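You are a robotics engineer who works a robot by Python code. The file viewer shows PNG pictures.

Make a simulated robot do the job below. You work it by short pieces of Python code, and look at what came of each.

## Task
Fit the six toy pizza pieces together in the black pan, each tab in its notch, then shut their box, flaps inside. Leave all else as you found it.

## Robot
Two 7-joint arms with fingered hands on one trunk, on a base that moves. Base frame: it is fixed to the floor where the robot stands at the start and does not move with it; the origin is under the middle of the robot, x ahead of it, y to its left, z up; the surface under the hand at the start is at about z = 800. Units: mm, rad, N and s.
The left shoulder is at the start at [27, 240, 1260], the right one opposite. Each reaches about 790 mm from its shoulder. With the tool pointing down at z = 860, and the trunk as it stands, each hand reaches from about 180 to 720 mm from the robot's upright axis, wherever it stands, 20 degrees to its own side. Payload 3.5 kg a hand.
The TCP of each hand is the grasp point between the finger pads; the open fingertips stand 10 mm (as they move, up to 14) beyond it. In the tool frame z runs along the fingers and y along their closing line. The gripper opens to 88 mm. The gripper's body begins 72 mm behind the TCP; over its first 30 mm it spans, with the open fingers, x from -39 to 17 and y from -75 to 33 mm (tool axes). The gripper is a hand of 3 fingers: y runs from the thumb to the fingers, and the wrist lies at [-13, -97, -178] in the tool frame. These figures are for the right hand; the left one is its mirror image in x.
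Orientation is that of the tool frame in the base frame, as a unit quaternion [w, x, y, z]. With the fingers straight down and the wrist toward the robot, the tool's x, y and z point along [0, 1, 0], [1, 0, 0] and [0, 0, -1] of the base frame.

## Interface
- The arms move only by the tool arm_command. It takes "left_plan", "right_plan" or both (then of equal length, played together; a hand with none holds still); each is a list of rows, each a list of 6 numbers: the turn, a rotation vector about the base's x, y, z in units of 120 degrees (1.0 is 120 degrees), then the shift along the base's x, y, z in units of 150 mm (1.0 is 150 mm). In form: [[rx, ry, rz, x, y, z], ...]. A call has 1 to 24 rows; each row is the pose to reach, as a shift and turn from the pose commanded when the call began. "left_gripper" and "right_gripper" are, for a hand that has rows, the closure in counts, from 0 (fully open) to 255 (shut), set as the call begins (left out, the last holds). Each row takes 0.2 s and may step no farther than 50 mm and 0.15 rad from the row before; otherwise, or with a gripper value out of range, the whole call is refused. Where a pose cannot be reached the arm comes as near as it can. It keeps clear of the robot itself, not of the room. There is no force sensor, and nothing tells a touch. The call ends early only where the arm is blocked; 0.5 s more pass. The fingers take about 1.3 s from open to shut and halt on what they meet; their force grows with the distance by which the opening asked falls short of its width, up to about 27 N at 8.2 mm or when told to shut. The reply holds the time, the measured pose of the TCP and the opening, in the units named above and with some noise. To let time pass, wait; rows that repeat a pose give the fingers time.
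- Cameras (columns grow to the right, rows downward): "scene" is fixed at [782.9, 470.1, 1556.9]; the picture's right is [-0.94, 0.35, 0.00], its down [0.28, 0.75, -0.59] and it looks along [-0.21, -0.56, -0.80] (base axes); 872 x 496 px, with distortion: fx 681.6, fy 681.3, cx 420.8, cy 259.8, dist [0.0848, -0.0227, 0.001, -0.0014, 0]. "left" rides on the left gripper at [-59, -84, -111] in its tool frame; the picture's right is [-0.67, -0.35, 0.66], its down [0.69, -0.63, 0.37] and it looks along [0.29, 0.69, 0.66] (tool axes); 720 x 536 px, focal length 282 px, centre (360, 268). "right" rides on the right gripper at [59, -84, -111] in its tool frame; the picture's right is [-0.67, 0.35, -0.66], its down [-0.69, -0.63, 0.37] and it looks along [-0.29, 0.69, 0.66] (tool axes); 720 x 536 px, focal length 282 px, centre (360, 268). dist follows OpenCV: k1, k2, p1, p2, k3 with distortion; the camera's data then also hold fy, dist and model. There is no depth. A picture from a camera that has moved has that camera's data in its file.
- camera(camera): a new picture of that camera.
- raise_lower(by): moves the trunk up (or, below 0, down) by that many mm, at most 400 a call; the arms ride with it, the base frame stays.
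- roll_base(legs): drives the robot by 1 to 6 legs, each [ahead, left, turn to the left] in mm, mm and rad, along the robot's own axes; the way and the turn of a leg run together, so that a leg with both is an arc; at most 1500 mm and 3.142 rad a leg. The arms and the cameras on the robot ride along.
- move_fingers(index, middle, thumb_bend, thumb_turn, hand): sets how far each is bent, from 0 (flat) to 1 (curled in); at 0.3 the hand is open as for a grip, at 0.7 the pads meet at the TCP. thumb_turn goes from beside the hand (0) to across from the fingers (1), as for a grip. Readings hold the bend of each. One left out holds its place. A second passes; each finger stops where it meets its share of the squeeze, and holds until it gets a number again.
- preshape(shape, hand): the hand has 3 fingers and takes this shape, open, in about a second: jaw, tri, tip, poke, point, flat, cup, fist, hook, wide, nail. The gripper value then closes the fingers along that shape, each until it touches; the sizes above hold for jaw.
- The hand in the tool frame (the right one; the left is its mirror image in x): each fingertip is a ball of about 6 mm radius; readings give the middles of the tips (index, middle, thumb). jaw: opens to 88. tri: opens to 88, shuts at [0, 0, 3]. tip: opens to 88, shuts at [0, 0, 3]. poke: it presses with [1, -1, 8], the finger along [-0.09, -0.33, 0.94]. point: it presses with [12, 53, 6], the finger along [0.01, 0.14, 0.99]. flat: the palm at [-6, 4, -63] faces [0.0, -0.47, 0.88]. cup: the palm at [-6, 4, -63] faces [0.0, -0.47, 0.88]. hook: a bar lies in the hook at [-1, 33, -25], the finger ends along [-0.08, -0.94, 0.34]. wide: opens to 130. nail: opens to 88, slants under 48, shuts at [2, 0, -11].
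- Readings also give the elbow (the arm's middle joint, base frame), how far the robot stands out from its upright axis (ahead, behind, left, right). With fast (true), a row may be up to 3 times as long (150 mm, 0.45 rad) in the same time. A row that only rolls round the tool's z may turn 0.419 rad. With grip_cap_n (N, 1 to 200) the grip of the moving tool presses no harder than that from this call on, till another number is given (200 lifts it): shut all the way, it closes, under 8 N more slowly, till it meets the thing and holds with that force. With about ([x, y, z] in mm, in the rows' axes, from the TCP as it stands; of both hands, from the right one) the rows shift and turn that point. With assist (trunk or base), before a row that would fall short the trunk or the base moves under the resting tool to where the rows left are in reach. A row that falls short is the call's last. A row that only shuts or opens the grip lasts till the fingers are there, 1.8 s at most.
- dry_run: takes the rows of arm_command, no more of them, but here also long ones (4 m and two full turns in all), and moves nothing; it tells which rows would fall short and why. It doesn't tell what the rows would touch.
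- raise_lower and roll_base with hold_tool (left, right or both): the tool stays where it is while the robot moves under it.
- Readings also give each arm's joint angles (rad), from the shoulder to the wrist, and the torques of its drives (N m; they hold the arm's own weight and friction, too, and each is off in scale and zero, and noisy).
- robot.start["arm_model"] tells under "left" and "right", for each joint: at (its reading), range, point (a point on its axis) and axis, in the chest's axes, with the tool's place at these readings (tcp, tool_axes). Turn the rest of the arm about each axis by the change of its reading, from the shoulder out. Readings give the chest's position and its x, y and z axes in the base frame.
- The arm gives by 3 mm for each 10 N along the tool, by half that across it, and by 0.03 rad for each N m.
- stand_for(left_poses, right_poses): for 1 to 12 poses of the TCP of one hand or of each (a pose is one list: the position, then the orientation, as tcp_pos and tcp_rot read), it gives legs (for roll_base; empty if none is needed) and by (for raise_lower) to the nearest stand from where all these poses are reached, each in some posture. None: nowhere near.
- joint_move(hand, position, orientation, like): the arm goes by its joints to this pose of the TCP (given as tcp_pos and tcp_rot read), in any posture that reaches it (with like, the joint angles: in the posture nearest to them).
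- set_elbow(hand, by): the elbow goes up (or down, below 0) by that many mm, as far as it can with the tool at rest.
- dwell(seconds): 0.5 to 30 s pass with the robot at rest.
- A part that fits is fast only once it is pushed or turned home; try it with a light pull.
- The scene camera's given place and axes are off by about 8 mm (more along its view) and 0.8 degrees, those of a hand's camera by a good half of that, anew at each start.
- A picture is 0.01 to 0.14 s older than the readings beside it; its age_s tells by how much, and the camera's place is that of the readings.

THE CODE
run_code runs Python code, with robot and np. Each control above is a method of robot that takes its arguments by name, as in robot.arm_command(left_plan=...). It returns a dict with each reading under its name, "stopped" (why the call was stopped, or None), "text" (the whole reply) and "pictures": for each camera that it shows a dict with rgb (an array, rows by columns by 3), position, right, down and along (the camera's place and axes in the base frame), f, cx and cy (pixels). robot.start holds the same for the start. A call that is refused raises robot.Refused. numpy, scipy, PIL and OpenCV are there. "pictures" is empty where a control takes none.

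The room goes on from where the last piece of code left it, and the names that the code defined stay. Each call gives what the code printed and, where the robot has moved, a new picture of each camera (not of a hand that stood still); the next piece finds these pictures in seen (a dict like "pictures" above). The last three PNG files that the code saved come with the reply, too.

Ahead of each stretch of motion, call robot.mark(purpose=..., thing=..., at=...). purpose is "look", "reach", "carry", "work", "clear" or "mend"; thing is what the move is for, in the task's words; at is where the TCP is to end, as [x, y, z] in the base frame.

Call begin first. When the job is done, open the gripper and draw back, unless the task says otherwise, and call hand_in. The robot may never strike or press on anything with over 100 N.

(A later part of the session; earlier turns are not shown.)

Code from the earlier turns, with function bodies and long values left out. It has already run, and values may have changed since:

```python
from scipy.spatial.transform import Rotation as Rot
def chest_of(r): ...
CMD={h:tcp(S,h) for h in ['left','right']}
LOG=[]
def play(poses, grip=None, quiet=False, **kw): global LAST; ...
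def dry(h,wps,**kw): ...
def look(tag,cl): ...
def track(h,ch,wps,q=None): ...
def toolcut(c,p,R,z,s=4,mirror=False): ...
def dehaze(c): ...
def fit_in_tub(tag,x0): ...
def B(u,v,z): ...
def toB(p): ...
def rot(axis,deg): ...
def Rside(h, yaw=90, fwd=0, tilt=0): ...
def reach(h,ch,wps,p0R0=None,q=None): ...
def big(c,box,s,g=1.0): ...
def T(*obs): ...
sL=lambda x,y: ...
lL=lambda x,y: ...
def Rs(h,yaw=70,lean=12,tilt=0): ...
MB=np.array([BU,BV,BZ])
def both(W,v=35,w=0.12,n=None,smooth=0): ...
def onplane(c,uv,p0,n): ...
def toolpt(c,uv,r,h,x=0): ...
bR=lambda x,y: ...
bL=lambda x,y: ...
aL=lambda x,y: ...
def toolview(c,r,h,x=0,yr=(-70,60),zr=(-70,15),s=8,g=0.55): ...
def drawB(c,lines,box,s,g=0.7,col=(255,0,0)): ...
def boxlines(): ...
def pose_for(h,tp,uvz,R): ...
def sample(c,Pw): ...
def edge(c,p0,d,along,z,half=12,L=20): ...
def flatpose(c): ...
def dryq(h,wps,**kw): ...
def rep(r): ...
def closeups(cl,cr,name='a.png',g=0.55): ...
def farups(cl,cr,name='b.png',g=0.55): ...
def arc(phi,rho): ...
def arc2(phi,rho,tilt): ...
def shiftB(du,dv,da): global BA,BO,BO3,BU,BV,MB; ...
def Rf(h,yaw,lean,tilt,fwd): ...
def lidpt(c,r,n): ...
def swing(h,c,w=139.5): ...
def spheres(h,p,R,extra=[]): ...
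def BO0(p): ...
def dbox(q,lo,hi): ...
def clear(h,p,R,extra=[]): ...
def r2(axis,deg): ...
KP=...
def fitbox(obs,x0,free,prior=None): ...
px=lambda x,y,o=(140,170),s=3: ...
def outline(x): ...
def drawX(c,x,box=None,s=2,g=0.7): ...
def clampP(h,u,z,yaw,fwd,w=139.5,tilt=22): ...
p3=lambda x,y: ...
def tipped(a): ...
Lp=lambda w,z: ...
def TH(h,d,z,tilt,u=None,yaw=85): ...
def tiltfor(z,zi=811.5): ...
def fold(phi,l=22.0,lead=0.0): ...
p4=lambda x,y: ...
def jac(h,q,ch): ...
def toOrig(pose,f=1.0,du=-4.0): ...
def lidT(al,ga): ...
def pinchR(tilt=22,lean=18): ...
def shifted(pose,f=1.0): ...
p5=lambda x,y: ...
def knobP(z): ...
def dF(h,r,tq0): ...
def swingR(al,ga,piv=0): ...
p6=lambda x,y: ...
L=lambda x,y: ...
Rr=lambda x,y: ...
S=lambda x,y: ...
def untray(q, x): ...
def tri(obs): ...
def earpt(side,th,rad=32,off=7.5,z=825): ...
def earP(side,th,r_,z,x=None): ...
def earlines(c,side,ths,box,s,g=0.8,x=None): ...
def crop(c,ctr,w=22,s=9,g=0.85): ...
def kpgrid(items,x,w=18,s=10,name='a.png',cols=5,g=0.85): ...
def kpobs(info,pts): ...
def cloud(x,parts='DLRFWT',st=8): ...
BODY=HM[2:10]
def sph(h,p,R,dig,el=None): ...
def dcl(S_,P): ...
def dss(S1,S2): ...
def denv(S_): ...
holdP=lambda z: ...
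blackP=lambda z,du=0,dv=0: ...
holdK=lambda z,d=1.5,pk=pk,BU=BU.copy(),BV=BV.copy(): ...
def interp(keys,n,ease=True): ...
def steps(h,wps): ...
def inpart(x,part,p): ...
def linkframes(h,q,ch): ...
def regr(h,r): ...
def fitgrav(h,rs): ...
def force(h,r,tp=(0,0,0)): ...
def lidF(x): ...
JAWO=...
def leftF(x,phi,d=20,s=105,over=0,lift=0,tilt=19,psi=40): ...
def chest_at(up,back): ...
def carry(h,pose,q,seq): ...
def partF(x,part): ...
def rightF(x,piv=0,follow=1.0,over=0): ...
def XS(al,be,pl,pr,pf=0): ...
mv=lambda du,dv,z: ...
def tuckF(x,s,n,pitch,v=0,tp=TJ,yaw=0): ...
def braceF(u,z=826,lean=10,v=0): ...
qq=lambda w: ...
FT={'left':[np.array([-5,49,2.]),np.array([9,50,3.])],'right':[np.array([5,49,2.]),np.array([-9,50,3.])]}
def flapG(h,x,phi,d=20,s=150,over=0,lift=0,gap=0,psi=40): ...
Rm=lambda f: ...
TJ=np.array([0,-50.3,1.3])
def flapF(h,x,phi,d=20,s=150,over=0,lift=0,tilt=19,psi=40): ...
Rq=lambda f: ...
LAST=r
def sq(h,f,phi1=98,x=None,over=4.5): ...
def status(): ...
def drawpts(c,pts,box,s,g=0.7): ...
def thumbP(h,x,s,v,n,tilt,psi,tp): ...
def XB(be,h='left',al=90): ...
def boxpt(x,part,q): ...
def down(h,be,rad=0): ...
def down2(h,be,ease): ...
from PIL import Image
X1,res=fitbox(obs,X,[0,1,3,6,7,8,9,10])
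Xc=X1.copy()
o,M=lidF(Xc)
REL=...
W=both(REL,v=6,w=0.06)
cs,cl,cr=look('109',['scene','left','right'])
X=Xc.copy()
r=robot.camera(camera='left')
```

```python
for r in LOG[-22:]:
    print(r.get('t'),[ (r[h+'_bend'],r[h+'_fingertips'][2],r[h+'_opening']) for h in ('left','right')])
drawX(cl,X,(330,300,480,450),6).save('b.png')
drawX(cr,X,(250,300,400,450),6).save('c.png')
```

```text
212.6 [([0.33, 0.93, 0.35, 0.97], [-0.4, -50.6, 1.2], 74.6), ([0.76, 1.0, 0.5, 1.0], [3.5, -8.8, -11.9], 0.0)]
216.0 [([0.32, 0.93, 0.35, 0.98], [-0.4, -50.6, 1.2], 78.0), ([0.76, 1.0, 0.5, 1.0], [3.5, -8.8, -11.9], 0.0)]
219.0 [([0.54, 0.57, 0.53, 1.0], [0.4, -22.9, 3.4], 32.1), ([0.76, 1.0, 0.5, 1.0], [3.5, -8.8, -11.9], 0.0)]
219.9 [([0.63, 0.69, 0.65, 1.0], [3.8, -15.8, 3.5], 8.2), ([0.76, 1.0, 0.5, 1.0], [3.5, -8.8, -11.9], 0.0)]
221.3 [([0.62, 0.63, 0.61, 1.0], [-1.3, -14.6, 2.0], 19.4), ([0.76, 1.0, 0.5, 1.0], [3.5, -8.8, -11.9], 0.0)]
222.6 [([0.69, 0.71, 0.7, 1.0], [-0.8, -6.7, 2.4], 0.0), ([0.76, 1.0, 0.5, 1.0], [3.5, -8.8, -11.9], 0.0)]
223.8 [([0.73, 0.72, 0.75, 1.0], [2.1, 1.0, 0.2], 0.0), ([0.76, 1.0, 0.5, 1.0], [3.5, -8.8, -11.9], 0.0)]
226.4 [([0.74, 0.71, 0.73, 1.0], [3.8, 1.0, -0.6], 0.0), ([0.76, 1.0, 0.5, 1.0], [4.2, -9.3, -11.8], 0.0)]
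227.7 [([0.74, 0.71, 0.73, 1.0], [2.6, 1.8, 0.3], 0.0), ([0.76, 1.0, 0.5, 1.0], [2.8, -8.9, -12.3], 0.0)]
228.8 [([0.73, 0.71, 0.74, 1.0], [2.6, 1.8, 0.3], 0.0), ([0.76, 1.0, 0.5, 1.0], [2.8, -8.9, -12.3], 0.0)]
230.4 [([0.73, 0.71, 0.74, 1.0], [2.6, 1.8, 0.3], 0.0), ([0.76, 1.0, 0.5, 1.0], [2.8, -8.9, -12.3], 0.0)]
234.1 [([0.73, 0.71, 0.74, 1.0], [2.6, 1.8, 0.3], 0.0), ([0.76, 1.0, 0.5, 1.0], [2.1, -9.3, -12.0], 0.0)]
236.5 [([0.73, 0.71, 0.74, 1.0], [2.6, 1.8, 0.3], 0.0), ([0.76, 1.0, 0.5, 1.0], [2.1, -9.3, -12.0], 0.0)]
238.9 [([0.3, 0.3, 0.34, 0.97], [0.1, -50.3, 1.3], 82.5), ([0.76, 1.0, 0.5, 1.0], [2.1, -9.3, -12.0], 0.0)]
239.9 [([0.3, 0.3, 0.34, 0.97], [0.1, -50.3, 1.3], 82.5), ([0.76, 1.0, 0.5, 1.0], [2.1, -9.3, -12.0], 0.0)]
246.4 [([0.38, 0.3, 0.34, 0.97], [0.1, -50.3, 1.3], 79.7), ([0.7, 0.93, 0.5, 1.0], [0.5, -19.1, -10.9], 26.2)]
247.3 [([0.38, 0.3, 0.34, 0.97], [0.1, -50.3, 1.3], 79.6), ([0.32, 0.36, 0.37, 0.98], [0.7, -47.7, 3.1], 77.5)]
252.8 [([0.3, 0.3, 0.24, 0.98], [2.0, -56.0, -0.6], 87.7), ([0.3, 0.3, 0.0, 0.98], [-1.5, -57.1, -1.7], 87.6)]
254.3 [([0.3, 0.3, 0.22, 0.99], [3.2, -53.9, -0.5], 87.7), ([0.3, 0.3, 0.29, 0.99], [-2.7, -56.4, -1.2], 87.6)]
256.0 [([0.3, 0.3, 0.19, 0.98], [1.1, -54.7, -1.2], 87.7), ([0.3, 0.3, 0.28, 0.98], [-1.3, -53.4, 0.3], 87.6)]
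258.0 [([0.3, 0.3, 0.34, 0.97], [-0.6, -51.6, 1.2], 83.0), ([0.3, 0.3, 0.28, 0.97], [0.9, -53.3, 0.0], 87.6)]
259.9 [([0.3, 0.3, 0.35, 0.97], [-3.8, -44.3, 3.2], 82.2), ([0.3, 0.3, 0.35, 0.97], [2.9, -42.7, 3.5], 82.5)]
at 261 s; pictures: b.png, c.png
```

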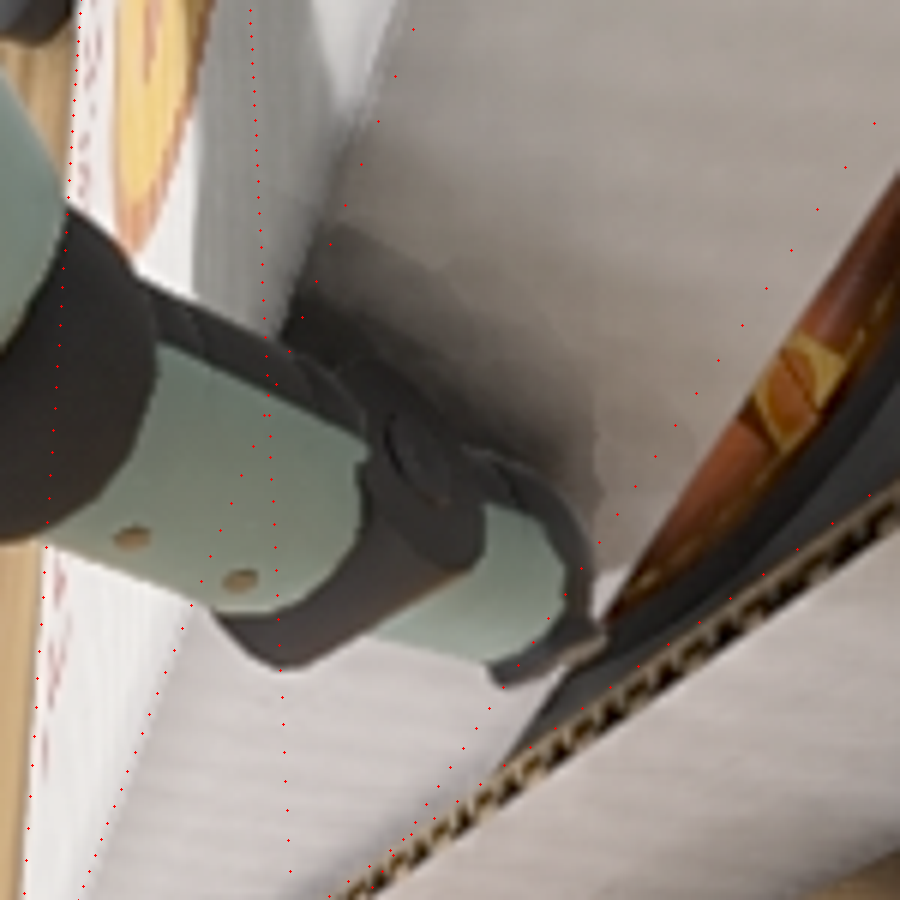

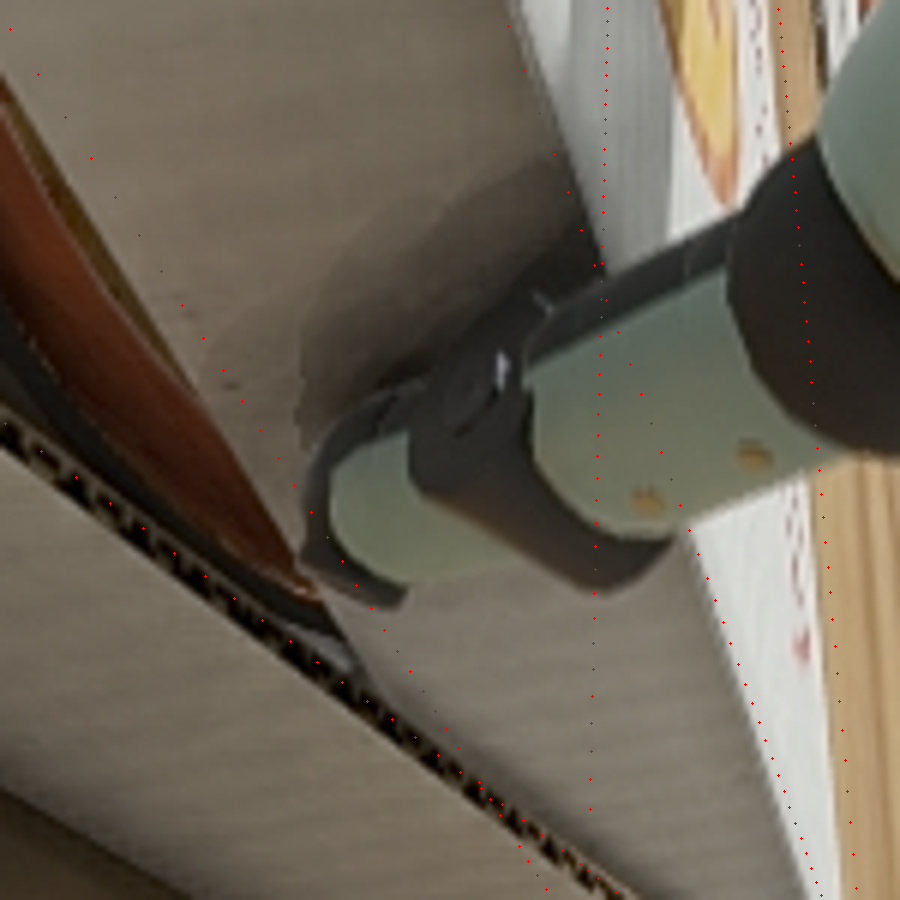

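```python
info=kpgrid([(cs,'fR'),(cs,'fL'),(cs,'dR'),(cs,'wR'),(cs,'wL'),(cl,'tfR'),(cr,'tfL'),(cl,'fR'),(cr,'fL'),(cl,'fL'),(cr,'fR'),(cl,'sfLm'),(cr,'sfRm'),(cl,'wL'),(cr,'wR')],X,w=16,s=9,cols=5)
o,M=lidF(X)
PL=[thumbP('left',X,146,138,-12,19,32,TJ),thumbP('left',X,120,140,24,10,27,TJ),braceF(-25,890,10,62),braceF(22,875,10,47),braceF(27,828,10,45)]
PR=[thumbP('right',X,150,138,-12,19,32,TJ),thumbP('right',X,175,140,22,14,24,TJ),tuckF(X,240,36,12,-85,TJ,45),tuckF(X,270,28,10,-20,TJ,10),tuckF(X,273,10,10,0,TJ,0)]
for h,P in (('left',PL),('right',PR)):
    tr=track(h,chest_of(LAST),P,LAST[h+'_joint angles'])
    for (p,R),t in zip(P,tr):
        S_=sph(h,p,R,JAWO,t[2]); print(h,toB(p).round(),(MB@R[:,1]).round(2),t,denv(S_),dcl(S_,cloud(X,'DFLRWT')))
    print(dryq(h,P))
FO=[tuckF(X,250,-10,14),tuckF(X,220,-25,22),tuckF(X,200,-30,32),tuckF(X,235,-16,25)]
print(track('right',chest_of(LAST),PR+FO,LAST['right_joint angles'])[-4:])
print(robot.start['arm_model']['right'] if False else [j['range'] for j in robot.start['arm_model']['right']['joints']] if 'joints' in robot.start['arm_model']['right'] else robot.start['arm_model']['right'].keys())
```

```text
left [-140.   91.  888.] [ 0.07 -0.95  0.32] (np.float64(0.0), array([ 1.08,  1.11, -1.15,  2.03,  1.43, -0.48, -0.23]), array([ 377.,  551., 1073.])) {'tub': 40, 'table': 64} {'D': 12, 'F': 63, 'L': 21, 'R': 149, 'W': 136, 'T': 31}
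left [-108.   90.  909.] [ 0.03 -0.99  0.17] (np.float64(0.0), array([ 1.3 ,  1.05, -1.22,  1.85,  1.84, -0.72, -0.4 ]), array([ 405.,  518., 1108.])) {'tub': 72} {'D': 32, 'F': 99, 'L': 32, 'R': 151, 'W': 116, 'T': 57}
left [-25.  62. 892.] [ 0. -1. -0.] (np.float64(0.0), array([ 1.44,  0.74, -1.26,  1.31,  2.08, -1.01, -0.58]), array([ 439.,  422., 1103.])) {'tub': 84, 'table': 82} {'D': 28, 'F': 130, 'L': 32, 'R': 123, 'W': 43, 'T': 44}
left [ 22.  47. 877.] [ 0. -1. -0.] (np.float64(0.0), array([ 1.46,  0.54, -1.2 ,  0.92,  2.18, -1.11, -0.78]), array([ 441.,  364., 1089.])) {'tub': 83, 'table': 67} {'D': 27, 'F': 158, 'L': 41, 'R': 110, 'W': 28, 'T': 41}
left [ 27.  45. 830.] [ 0. -1. -0.] (np.float64(0.0), array([ 1.4 ,  0.44, -1.19,  0.76,  2.18, -1.08, -0.91]), array([ 434.,  342., 1063.])) {'tub': 65, 'table': 20} {'D': 11, 'F': 150, 'L': 34, 'R': 100, 'W': 10, 'T': 26}
every row is in reach
right [-146.  -91.  889.] [0.09 0.94 0.32] (np.float64(0.0), array([ 0.73,  0.97, -0.63,  1.92,  1.85, -0.94, -0.65]), array([ 165., -336.,  996.])) {'table': 65} {'D': 11, 'F': 60, 'L': 149, 'R': 21, 'W': 139, 'T': 32}
right [-163.  -91.  924.] [0.07 0.97 0.23] (np.float64(0.0), array([ 0.89,  1.03, -0.69,  1.94,  2.02, -1.11, -0.48]), array([ 187., -343., 1035.])) {} {'D': 31, 'F': 59, 'L': 154, 'R': 31, 'W': 169, 'T': 68}
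right [-188.  -50.  944.] [0.73 0.68 0.03] (np.float64(0.0), array([ 1.15,  1.04, -0.92,  2.15,  1.57, -1.21,  0.9 ]), array([ 226., -334., 1081.])) {} {'D': 32, 'F': 30, 'L': 130, 'R': 44, 'W': 169, 'T': 94}
right [-205.  -11.  938.] [ 0.98  0.16 -0.07] (np.float64(0.0), array([ 1.45,  0.81, -1.2 ,  2.24,  1.5 , -1.84,  2.09]), array([ 301., -265., 1115.])) {} {'D': 38, 'F': 23, 'L': 112, 'R': 102, 'W': 172, 'T': 94}
right [-212.    1.  921.] [ 1.   -0.01 -0.08] (np.float64(0.0), array([ 1.53,  0.7 , -1.32,  2.2 ,  1.56, -2.  ,  2.41]), array([ 321., -233., 1123.])) {} {'D': 20, 'F': 11, 'L': 103, 'R': 99, 'W': 172, 'T': 79}
every row is in reach
[(np.float64(0.0), array([ 1.46,  0.68, -1.35,  2.16,  1.4 , -1.98,  2.38]), array([ 318., -233., 1100.])), (np.float64(0.001), array([ 1.41,  0.66, -1.4 ,  2.13,  1.17, -1.96,  2.37]), array([ 315., -232., 1080.])), (np.float64(0.0), array([ 1.38,  0.64, -1.46,  2.13,  0.96, -2.01,  2.43]), array([ 313., -229., 1068.])), (np.float64(0.001), array([ 1.41,  0.65, -1.39,  2.21,  1.19, -2.09,  2.47]), array([ 316., -231., 1080.]))]
dict_keys(['at', 'range', 'point', 'axis', 'slides', 'tcp', 'tool_axes'])
at 261 s; pictures: scene, a.png
```

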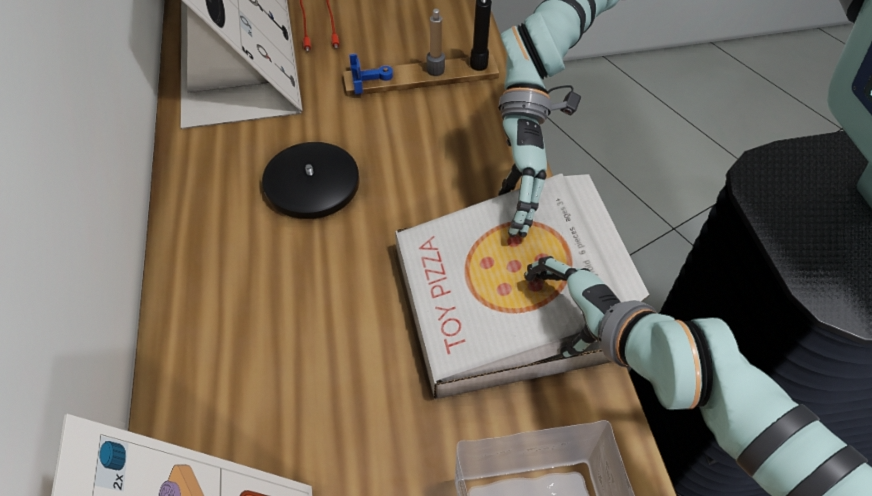

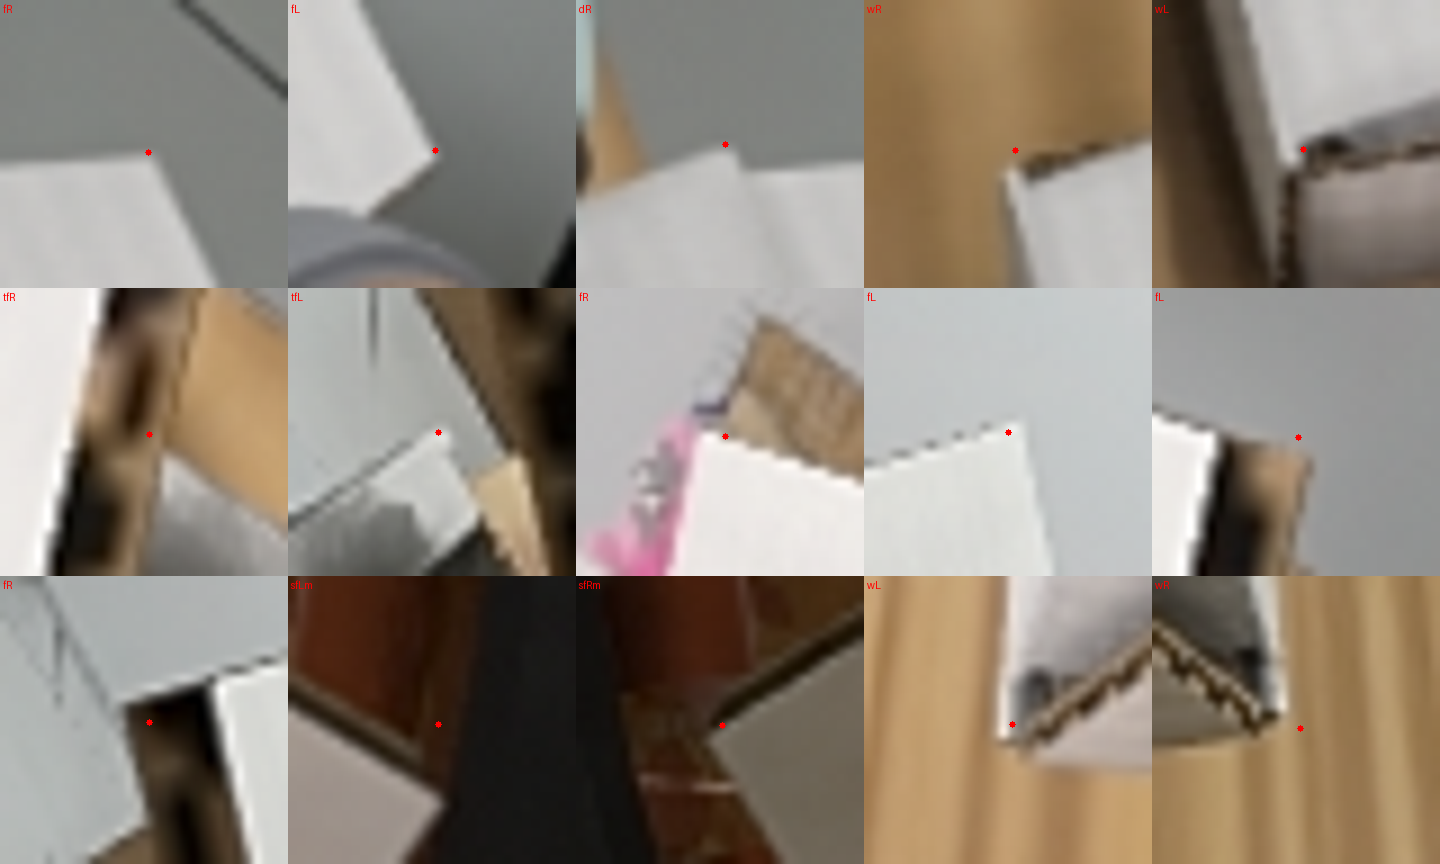

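```python
print(np.round(robot.start['arm_model']['right']['range'],2).tolist())
KP.update({'fRt':('F',(302,-94.5,-1.5)),'fLt':('F',(302,94.5,-1.5)),'dRt':('D',(271,-111,-1.5)),'dLt':('D',(271,111,-1.5)),'wRt':('W',(43,-115.5,-1.5)),'wLt':('W',(43,115.5,-1.5))})
ob=kpobs(info,[(155,154),(438,156),(735,146),(1003,170),(1283,163),None,(440,428),(697,430),(1026,420),(1312,458),(125,706),(444,802),(708,738),(1000,742),(1288,714)])
ob2=kpobs([info[9],info[10]],[(1216,432),(212,682)])
ren={0:'fRt',1:'fLt',2:'dRt',3:'wRt',4:'wLt',6:'fRt',7:'fLt',12:'wLt',13:'wRt'}
ob=[(c,ren.get(i,k),uv) for i,(c,k,uv) in enumerate(ob)]+[(ob2[0][0],'fLt',ob2[0][2]),(ob2[1][0],'fRt',ob2[1][2])]
print([k for c,k,uv in ob])
X1,res=fitbox(ob,X,[0,1,3,6,7,8,9,10]); print(res.reshape(-1,2).round(1).tolist())
for yaw in (0,10,20,30):
  for v in (0,-40):
    P=PR[:3]+[tuckF(X,273,10,10,v,TJ,yaw),tuckF(X,250,-10,14,v,TJ,yaw),tuckF(X,200,-30,32,v,TJ,yaw),tuckF(X,205,-50,18,v,TJ,yaw)]
    print(yaw,v,[(float(t[0]),t[1].tolist()) for t in track('right',chest_of(LAST),P,LAST['right_joint angles'])[-4:]])
for h,P in (('left',PL),('right',PR+FO)):
    print(dry(h,P))
```

```text
[[-1.15, 2.97], [-0.4, 2.57], [-2.57, 2.57], [0.03, 2.51], [-2.86, 2.86], [-2.86, 2.86], [-3.0, 3.0]]
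['fRt', 'fLt', 'dRt', 'wRt', 'wLt', 'tfL', 'fRt', 'fLt', 'fL', 'fR', 'sfLm', 'sfRm', 'wLt', 'wRt', 'fLt', 'fRt']
{'du': -6.4, 'dv': -1.2, 'dz': 0.0, 'yaw': -0.9, 'tilt': 0.0, 'roll': 0.0, 'alpha': 86.7, 'gamma': 78.7, 'phiL': 81.5, 'phiR': 79.9, 'phiF': 0.1} rms 0.98
[[-0.1, -0.6], [0.1, -0.5], [-1.2, -0.7], [-0.4, -1.8], [-0.5, -0.7], [-0.1, -0.3], [0.6, -0.8], [1.3, 1.0], [1.8, 0.1], [0.6, -0.3], [1.1, -0.3], [0.8, 0.2], [-0.6, -0.1], [2.8, 1.7], [0.9, 0.3], [1.8, -0.3]]
0 0 [(0.0, [1.51, 0.69, -1.31, 2.2, 1.56, -2.02, 2.41]), (0.0, [1.45, 0.67, -1.33, 2.16, 1.4, -2.0, 2.38]), (0.0, [1.37, 0.64, -1.44, 2.13, 0.95, -2.01, 2.42]), (0.0, [1.37, 0.64, -1.41, 2.03, 1.13, -1.84, 2.27])]
0 -40 [(0.0, [1.44, 0.83, -1.26, 2.28, 1.53, -1.98, 2.33]), (0.0, [1.37, 0.8, -1.28, 2.24, 1.36, -1.96, 2.29]), (0.0, [1.27, 0.77, -1.38, 2.21, 0.88, -1.95, 2.32]), (0.0, [1.29, 0.76, -1.36, 2.11, 1.08, -1.8, 2.19])]
10 0 [(0.0, [1.44, 0.72, -1.24, 2.21, 1.45, -1.88, 2.15]), (0.0, [1.36, 0.71, -1.26, 2.18, 1.28, -1.84, 2.11]), (0.0, [1.24, 0.7, -1.34, 2.16, 0.76, -1.76, 2.12]), (0.0, [1.28, 0.68, -1.32, 2.05, 1.01, -1.66, 2.0])]
10 -40 [(0.0, [1.37, 0.86, -1.19, 2.29, 1.43, -1.83, 2.06]), (0.0, [1.29, 0.84, -1.21, 2.26, 1.25, -1.78, 2.02]), (0.0, [1.15, 0.82, -1.26, 2.23, 0.72, -1.67, 2.01]), (0.0, [1.2, 0.8, -1.26, 2.12, 0.98, -1.61, 1.91])]
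20 0 [(0.0, [1.37, 0.75, -1.18, 2.22, 1.38, -1.72, 1.9]), (0.0, [1.29, 0.74, -1.19, 2.19, 1.21, -1.66, 1.84]), (0.0, [1.12, 0.74, -1.22, 2.17, 0.66, -1.49, 1.82]), (0.0, [1.19, 0.71, -1.24, 2.06, 0.95, -1.48, 1.73])]
20 -40 [(0.0, [1.3, 0.88, -1.13, 2.29, 1.38, -1.67, 1.8]), (0.0, [1.21, 0.87, -1.14, 2.25, 1.2, -1.6, 1.75]), (0.0, [1.02, 0.86, -1.14, 2.23, 0.64, -1.4, 1.71]), (0.001, [1.11, 0.83, -1.18, 2.12, 0.95, -1.42, 1.63])]
30 0 [(0.0, [1.31, 0.77, -1.13, 2.21, 1.35, -1.57, 1.64]), (0.0, [1.22, 0.76, -1.13, 2.18, 1.19, -1.49, 1.58]), (0.0, [1.01, 0.77, -1.1, 2.16, 0.64, -1.24, 1.51]), (0.001, [1.12, 0.73, -1.16, 2.04, 0.95, -1.3, 1.45])]
30 -40 [(0.0, [1.25, 0.9, -1.08, 2.28, 1.37, -1.51, 1.55]), (0.0, [1.15, 0.89, -1.07, 2.24, 1.2, -1.43, 1.48]), (0.0, [0.92, 0.88, -1.01, 2.21, 0.67, -1.15, 1.4]), (0.001, [1.05, 0.84, -1.1, 2.1, 0.97, -1.24, 1.35])]
every row is in reach
left fingertips at the last pose, as now bent (base frame): [[651.0, 21.0, 827.0], [665.0, 19.0, 828.0], [667.0, 119.0, 827.0]]
every row is in reach
right fingertips at the last pose, as now bent (base frame): [[497.0, 50.0, 906.0], [496.0, 36.0, 905.0], [401.0, 58.0, 888.0]]
at 261 s; pictures: scene
```

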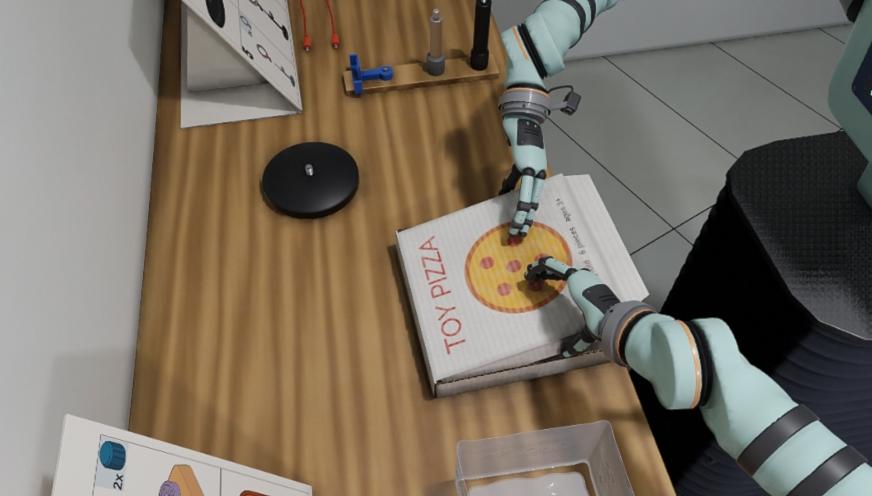

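```python
Xc=X1.copy(); X=Xc.copy()
W=both({'left':[thumbP('left',X,146,140,-13,19,32,TJ)],'right':[thumbP('right',X,150,140,-13,19,32,TJ)]},v=8,w=0.06)
print(len(W['left']),[steps(h,W[h]) for h in W])
robot.mark(purpose='clear',thing='side flaps of the pizza box',at=[float(a) for a in W['right'][-1][0].round()])
r=play(W)
for h in ('left','right'): print(h,force(h,LAST,TJ)[0])
cs,cl,cr=look('110',['scene','left','right'])
drawX(cs,X,(330,100,760,496),2.4,0.9).save('a.png')
drawX(cl,X,(250,0,720,400),2.2).save('b.png')
drawX(cr,X,(0,0,470,400),2.2).save('c.png')
```

```text
3 [(np.float64(7.3), np.float64(0.027)), (np.float64(6.2), np.float64(0.025))]
t 261.7 stopped None
left [501.3 139.2 887. ] err [-1.02  0.8  -0.35] [ 0.05 -0.01  0.04] open 83.2 tips [[-5.2, 49.7, 1.8], [9.2, 50.1, 2.7], [0.6, -49.9, 1.5]] q [1.07, 1.124, -1.14, 2.037, 1.443, -0.485, -0.251] tq [6.68, 8.99, 7.63, 1.55, 0.03, 0.3, 0.03] elbow [372.5, 554.6, 1074.5]
right [472.4 -44.1 887.5] err [-0.45  0.79 -0.86] [ 0.08 -0.36 -0.07] open 85.9 tips [[5.9, 49.0, 2.0], [-8.6, 49.9, 3.2], [-0.4, -49.9, 1.0]] q [0.719, 0.972, -0.628, 1.941, 1.826, -0.925, -0.637] tq [9.62, 8.39, 3.95, 1.97, 0.15, 0.38, 0.17] elbow [158.4, -336.1, 995.3]
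left [-0.4  0.5  0.3]
right [-0.1  0.2  0.1]
at 262 s; pictures: scene, right, left, a.png, b.png, c.png
```

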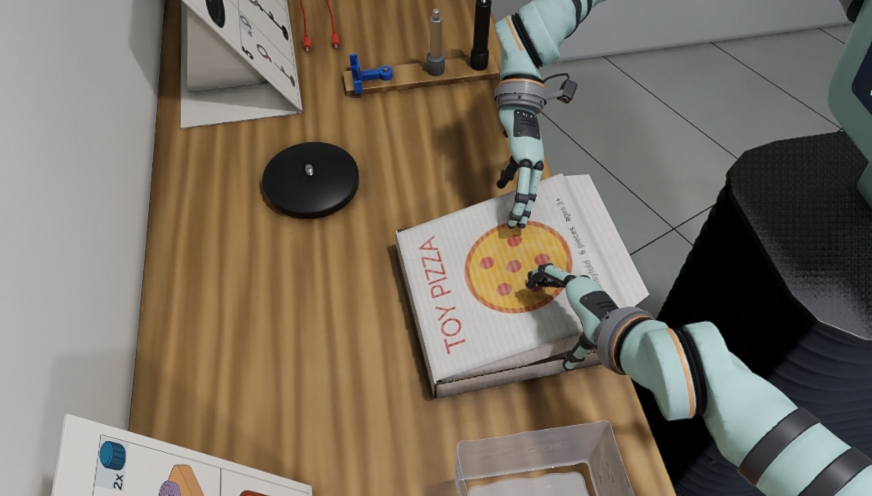

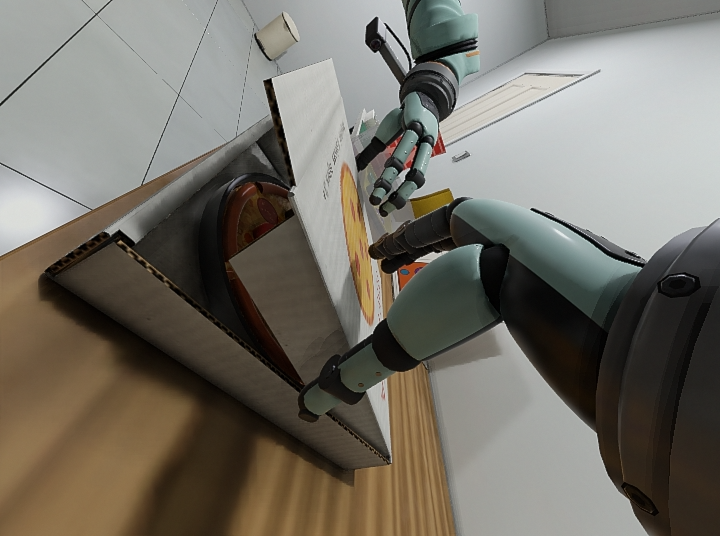

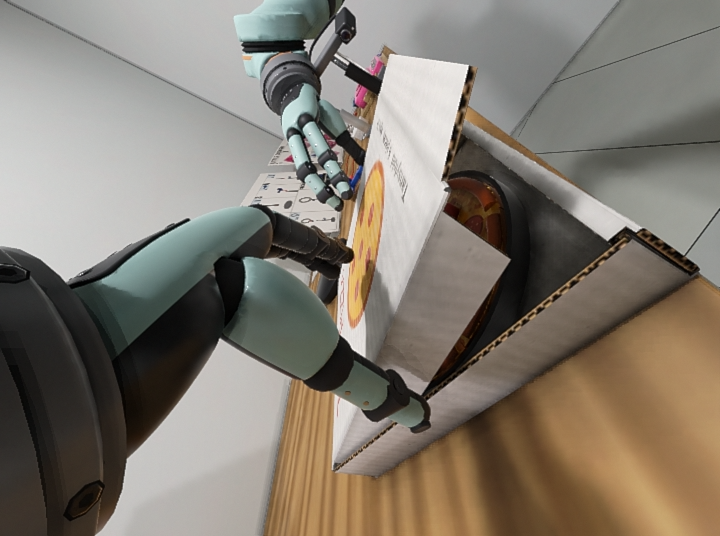

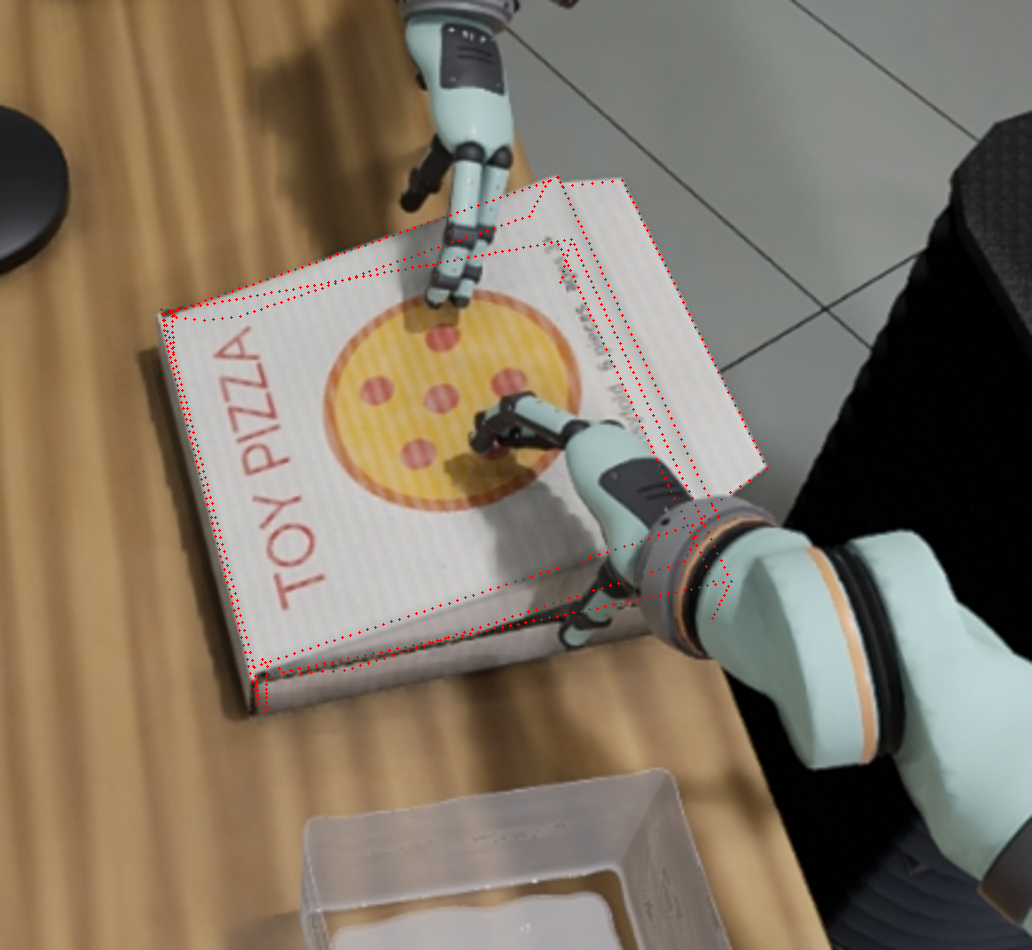

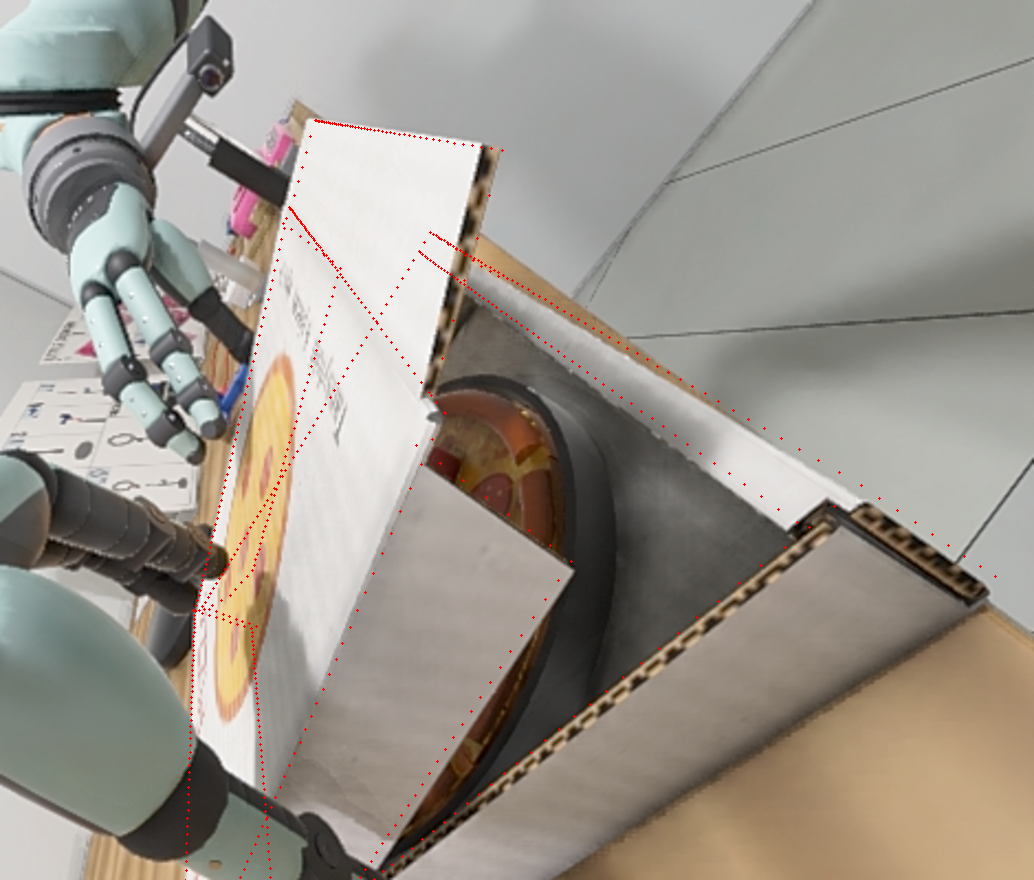

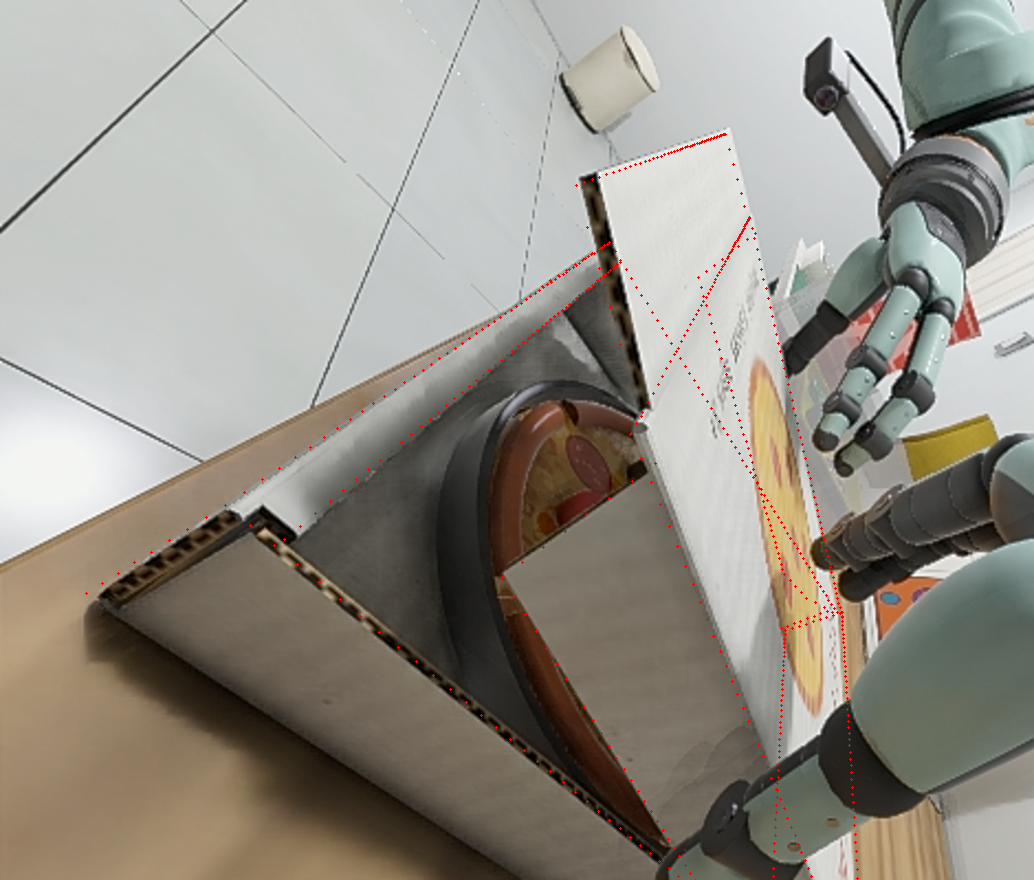

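```python
drawX(cl,X,(590,200,720,300),9).save('a.png')
drawX(cr,X,(30,200,160,300),9).save('b.png')
W_=Image.new('RGB',(1440,1200))
W_.paste(drawX(cl,X,(420,50,510,200),8),(0,0)); W_.paste(drawX(cr,X,(240,60,330,210),8),(720,0)); W_.save('c.png')
```

```text
at 262 s; pictures: a.png, b.png, c.png
```

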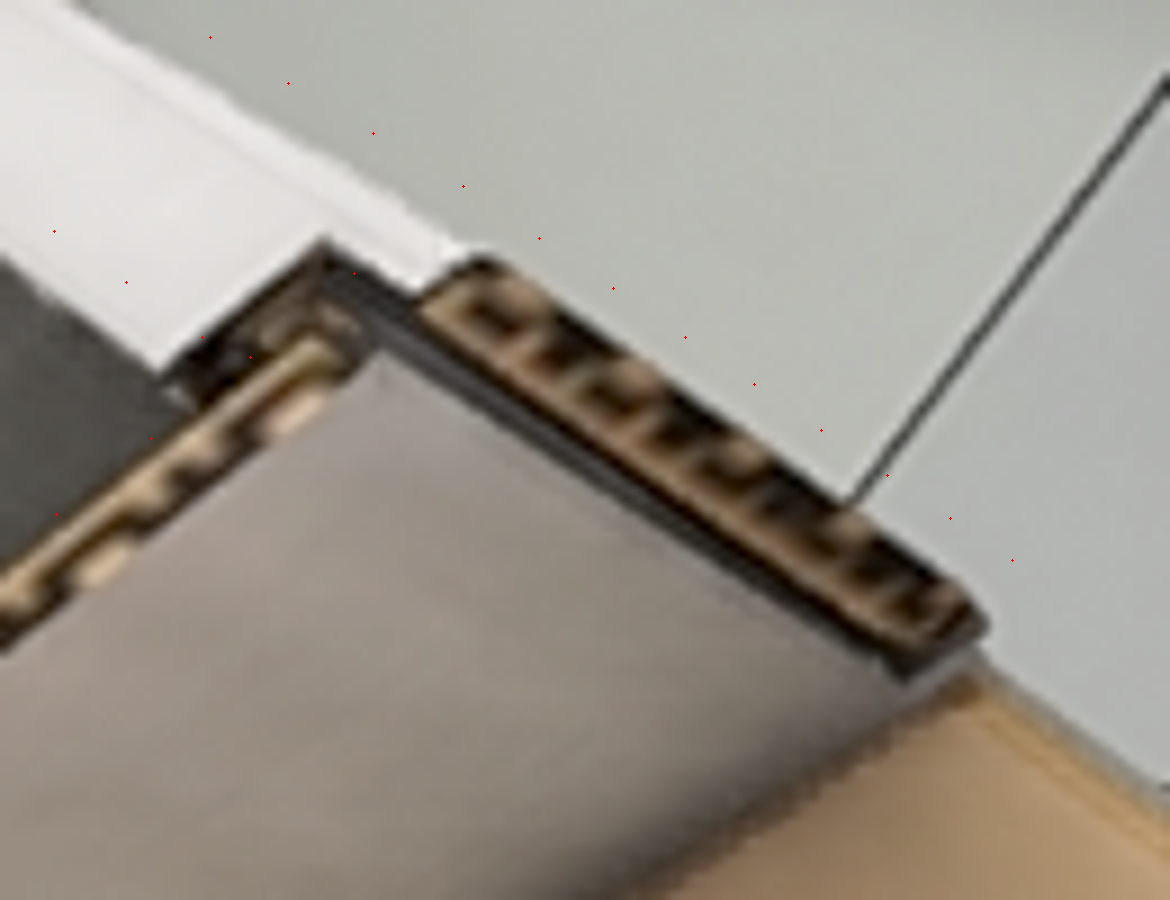

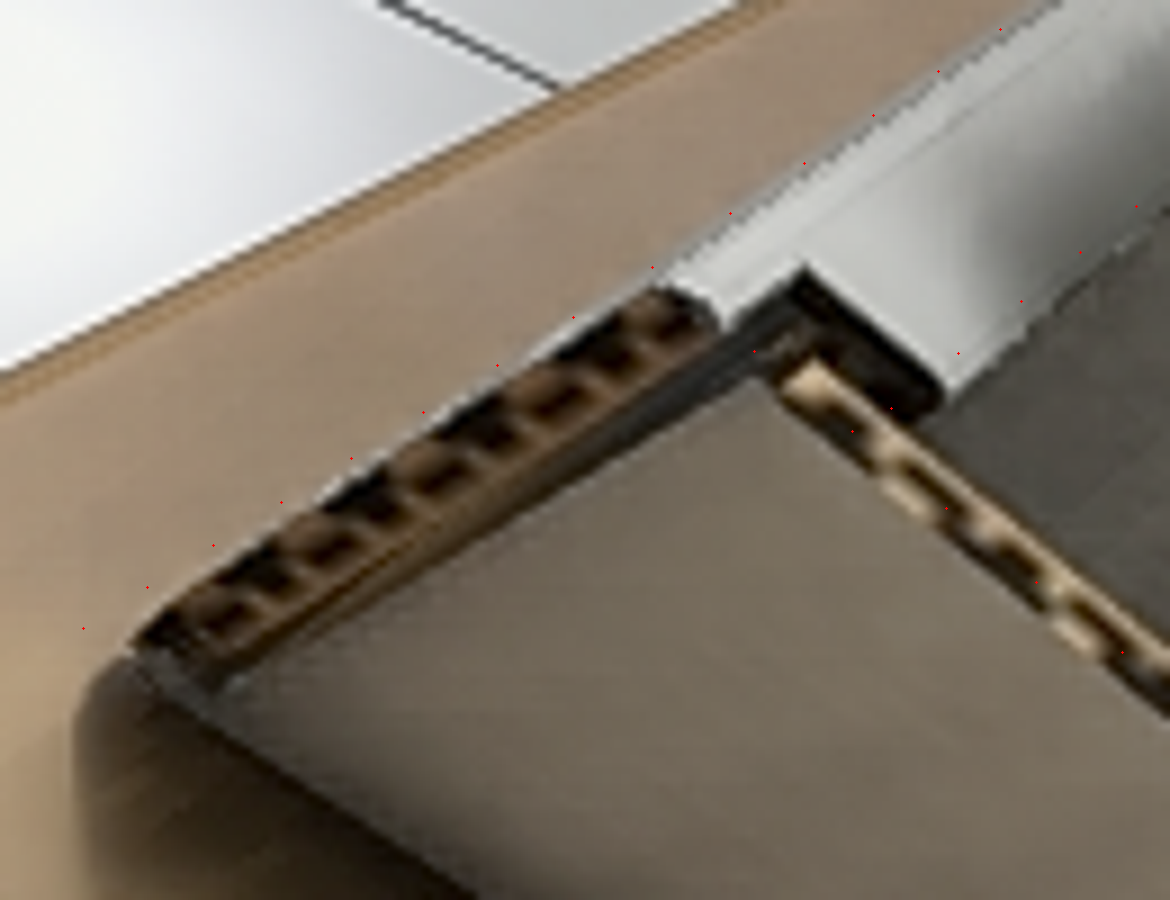

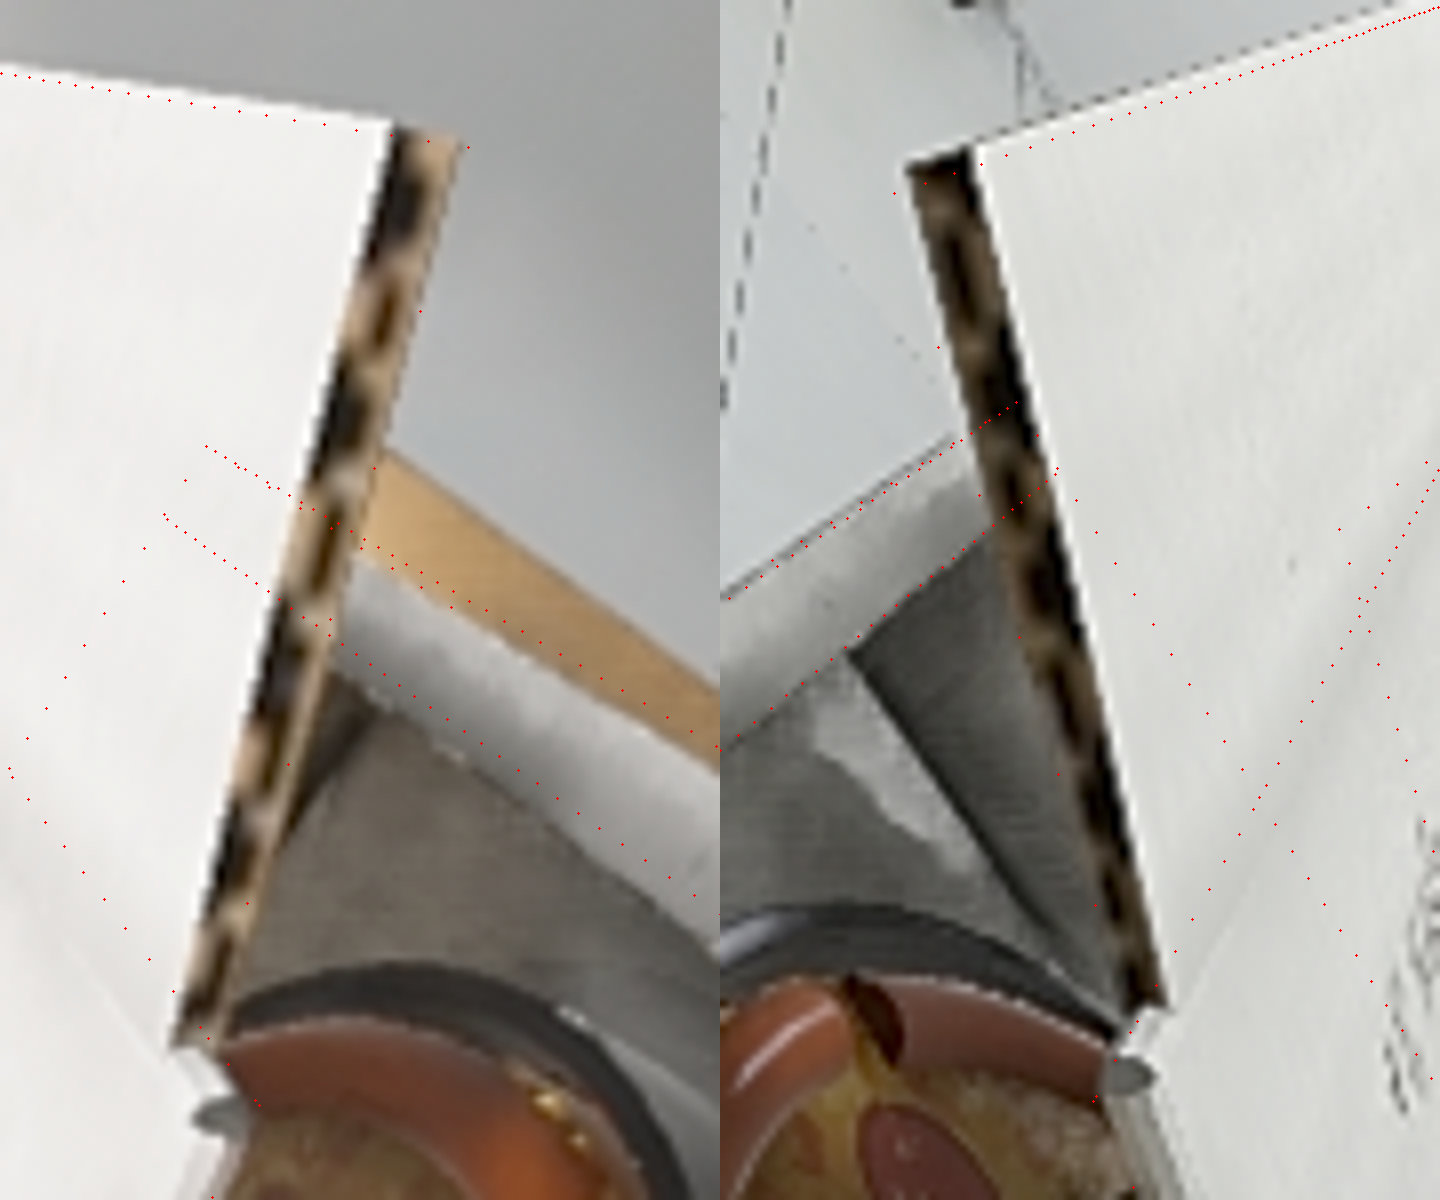

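```python
from scipy.interpolate import PchipInterpolator
def flow(h,wps,n,ease=(0.5,0.4),v=40,w=0.13):
    P=[CMD[h]]+list(wps); R0=P[0][1]
    Y=np.array([np.r_[p,Rot.from_matrix(R@R0.T).as_rotvec()] for p,R in P])
    L=[max(np.linalg.norm(b[:3]-a[:3])/v,np.linalg.norm(b[3:]-a[3:])/w) for a,b in zip(Y,Y[1:])]
    cum=np.r_[0,np.cumsum(L)]; f=PchipInterpolator(cum,Y,axis=0)
    wt=np.ones(n); wt[0]=ease[0]; wt[-1]=ease[1]; wt[-2]=(1+ease[1])/2
    return [(y[:3],Rot.from_rotvec(y[3:]).as_matrix()@R0) for y in f(np.cumsum(wt)/wt.sum()*cum[-1])]
PL=[thumbP('left',X,128,140,20,12,28,TJ),braceF(-35,888,10,66),braceF(24,868,10,47),braceF(28,828,10,45)]
PR=[thumbP('right',X,172,140,18,15,25,TJ),tuckF(X,238,30,12,-88,TJ,47),tuckF(X,272,22,10,-18,TJ,9),tuckF(X,276,11,10,0,TJ,0)]
W={'left':flow('left',PL,17,v=20),'right':flow('right',PR,17,v=25)}
cl_=cloud(X,'DFLRWT',5)
for h in W:
    tr=track(h,chest_of(LAST),W[h],LAST[h+'_joint angles'])
    print(h,steps(h,W[h]),max(t[0] for t in tr),[min(dcl(sph(h,p,R,JAWO,t[2]),cl_).values()) for (p,R),t in zip(W[h],tr)],[min(list(denv(sph(h,p,R,JAWO,t[2])).values())+[99]) for (p,R),t in zip(W[h],tr)]); print(dryq(h,W[h]))
print([round(dss(sph('left',*a,JAWO),sph('right',*b,JAWO))) for a,b in zip(W['left'],W['right'])])
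```

```text
left (np.float64(17.5), np.float64(0.065)) 0.001 [17, 27, 30, 31, 30, 28, 26, 24, 24, 24, 25, 25, 24, 20, 16, 11, 11] [46, 61, 69, 72, 72, 75, 78, 80, 79, 76, 72, 68, 62, 54, 39, 27, 20]
every row is in reach
right (np.float64(21.0), np.float64(0.14)) 0.001 [20, 29, 29, 27, 25, 23, 24, 25, 24, 24, 22, 21, 20, 20, 19, 16, 14] [78, 99, 99, 99, 99, 99, 99, 99, 99, 99, 99, 99, 99, 99, 99, 99, 99]
every row is in reach
[77, 75, 72, 69, 67, 68, 72, 79, 90, 104, 118, 129, 129, 128, 128, 129, 130]
at 262 s; pictures: scene
```

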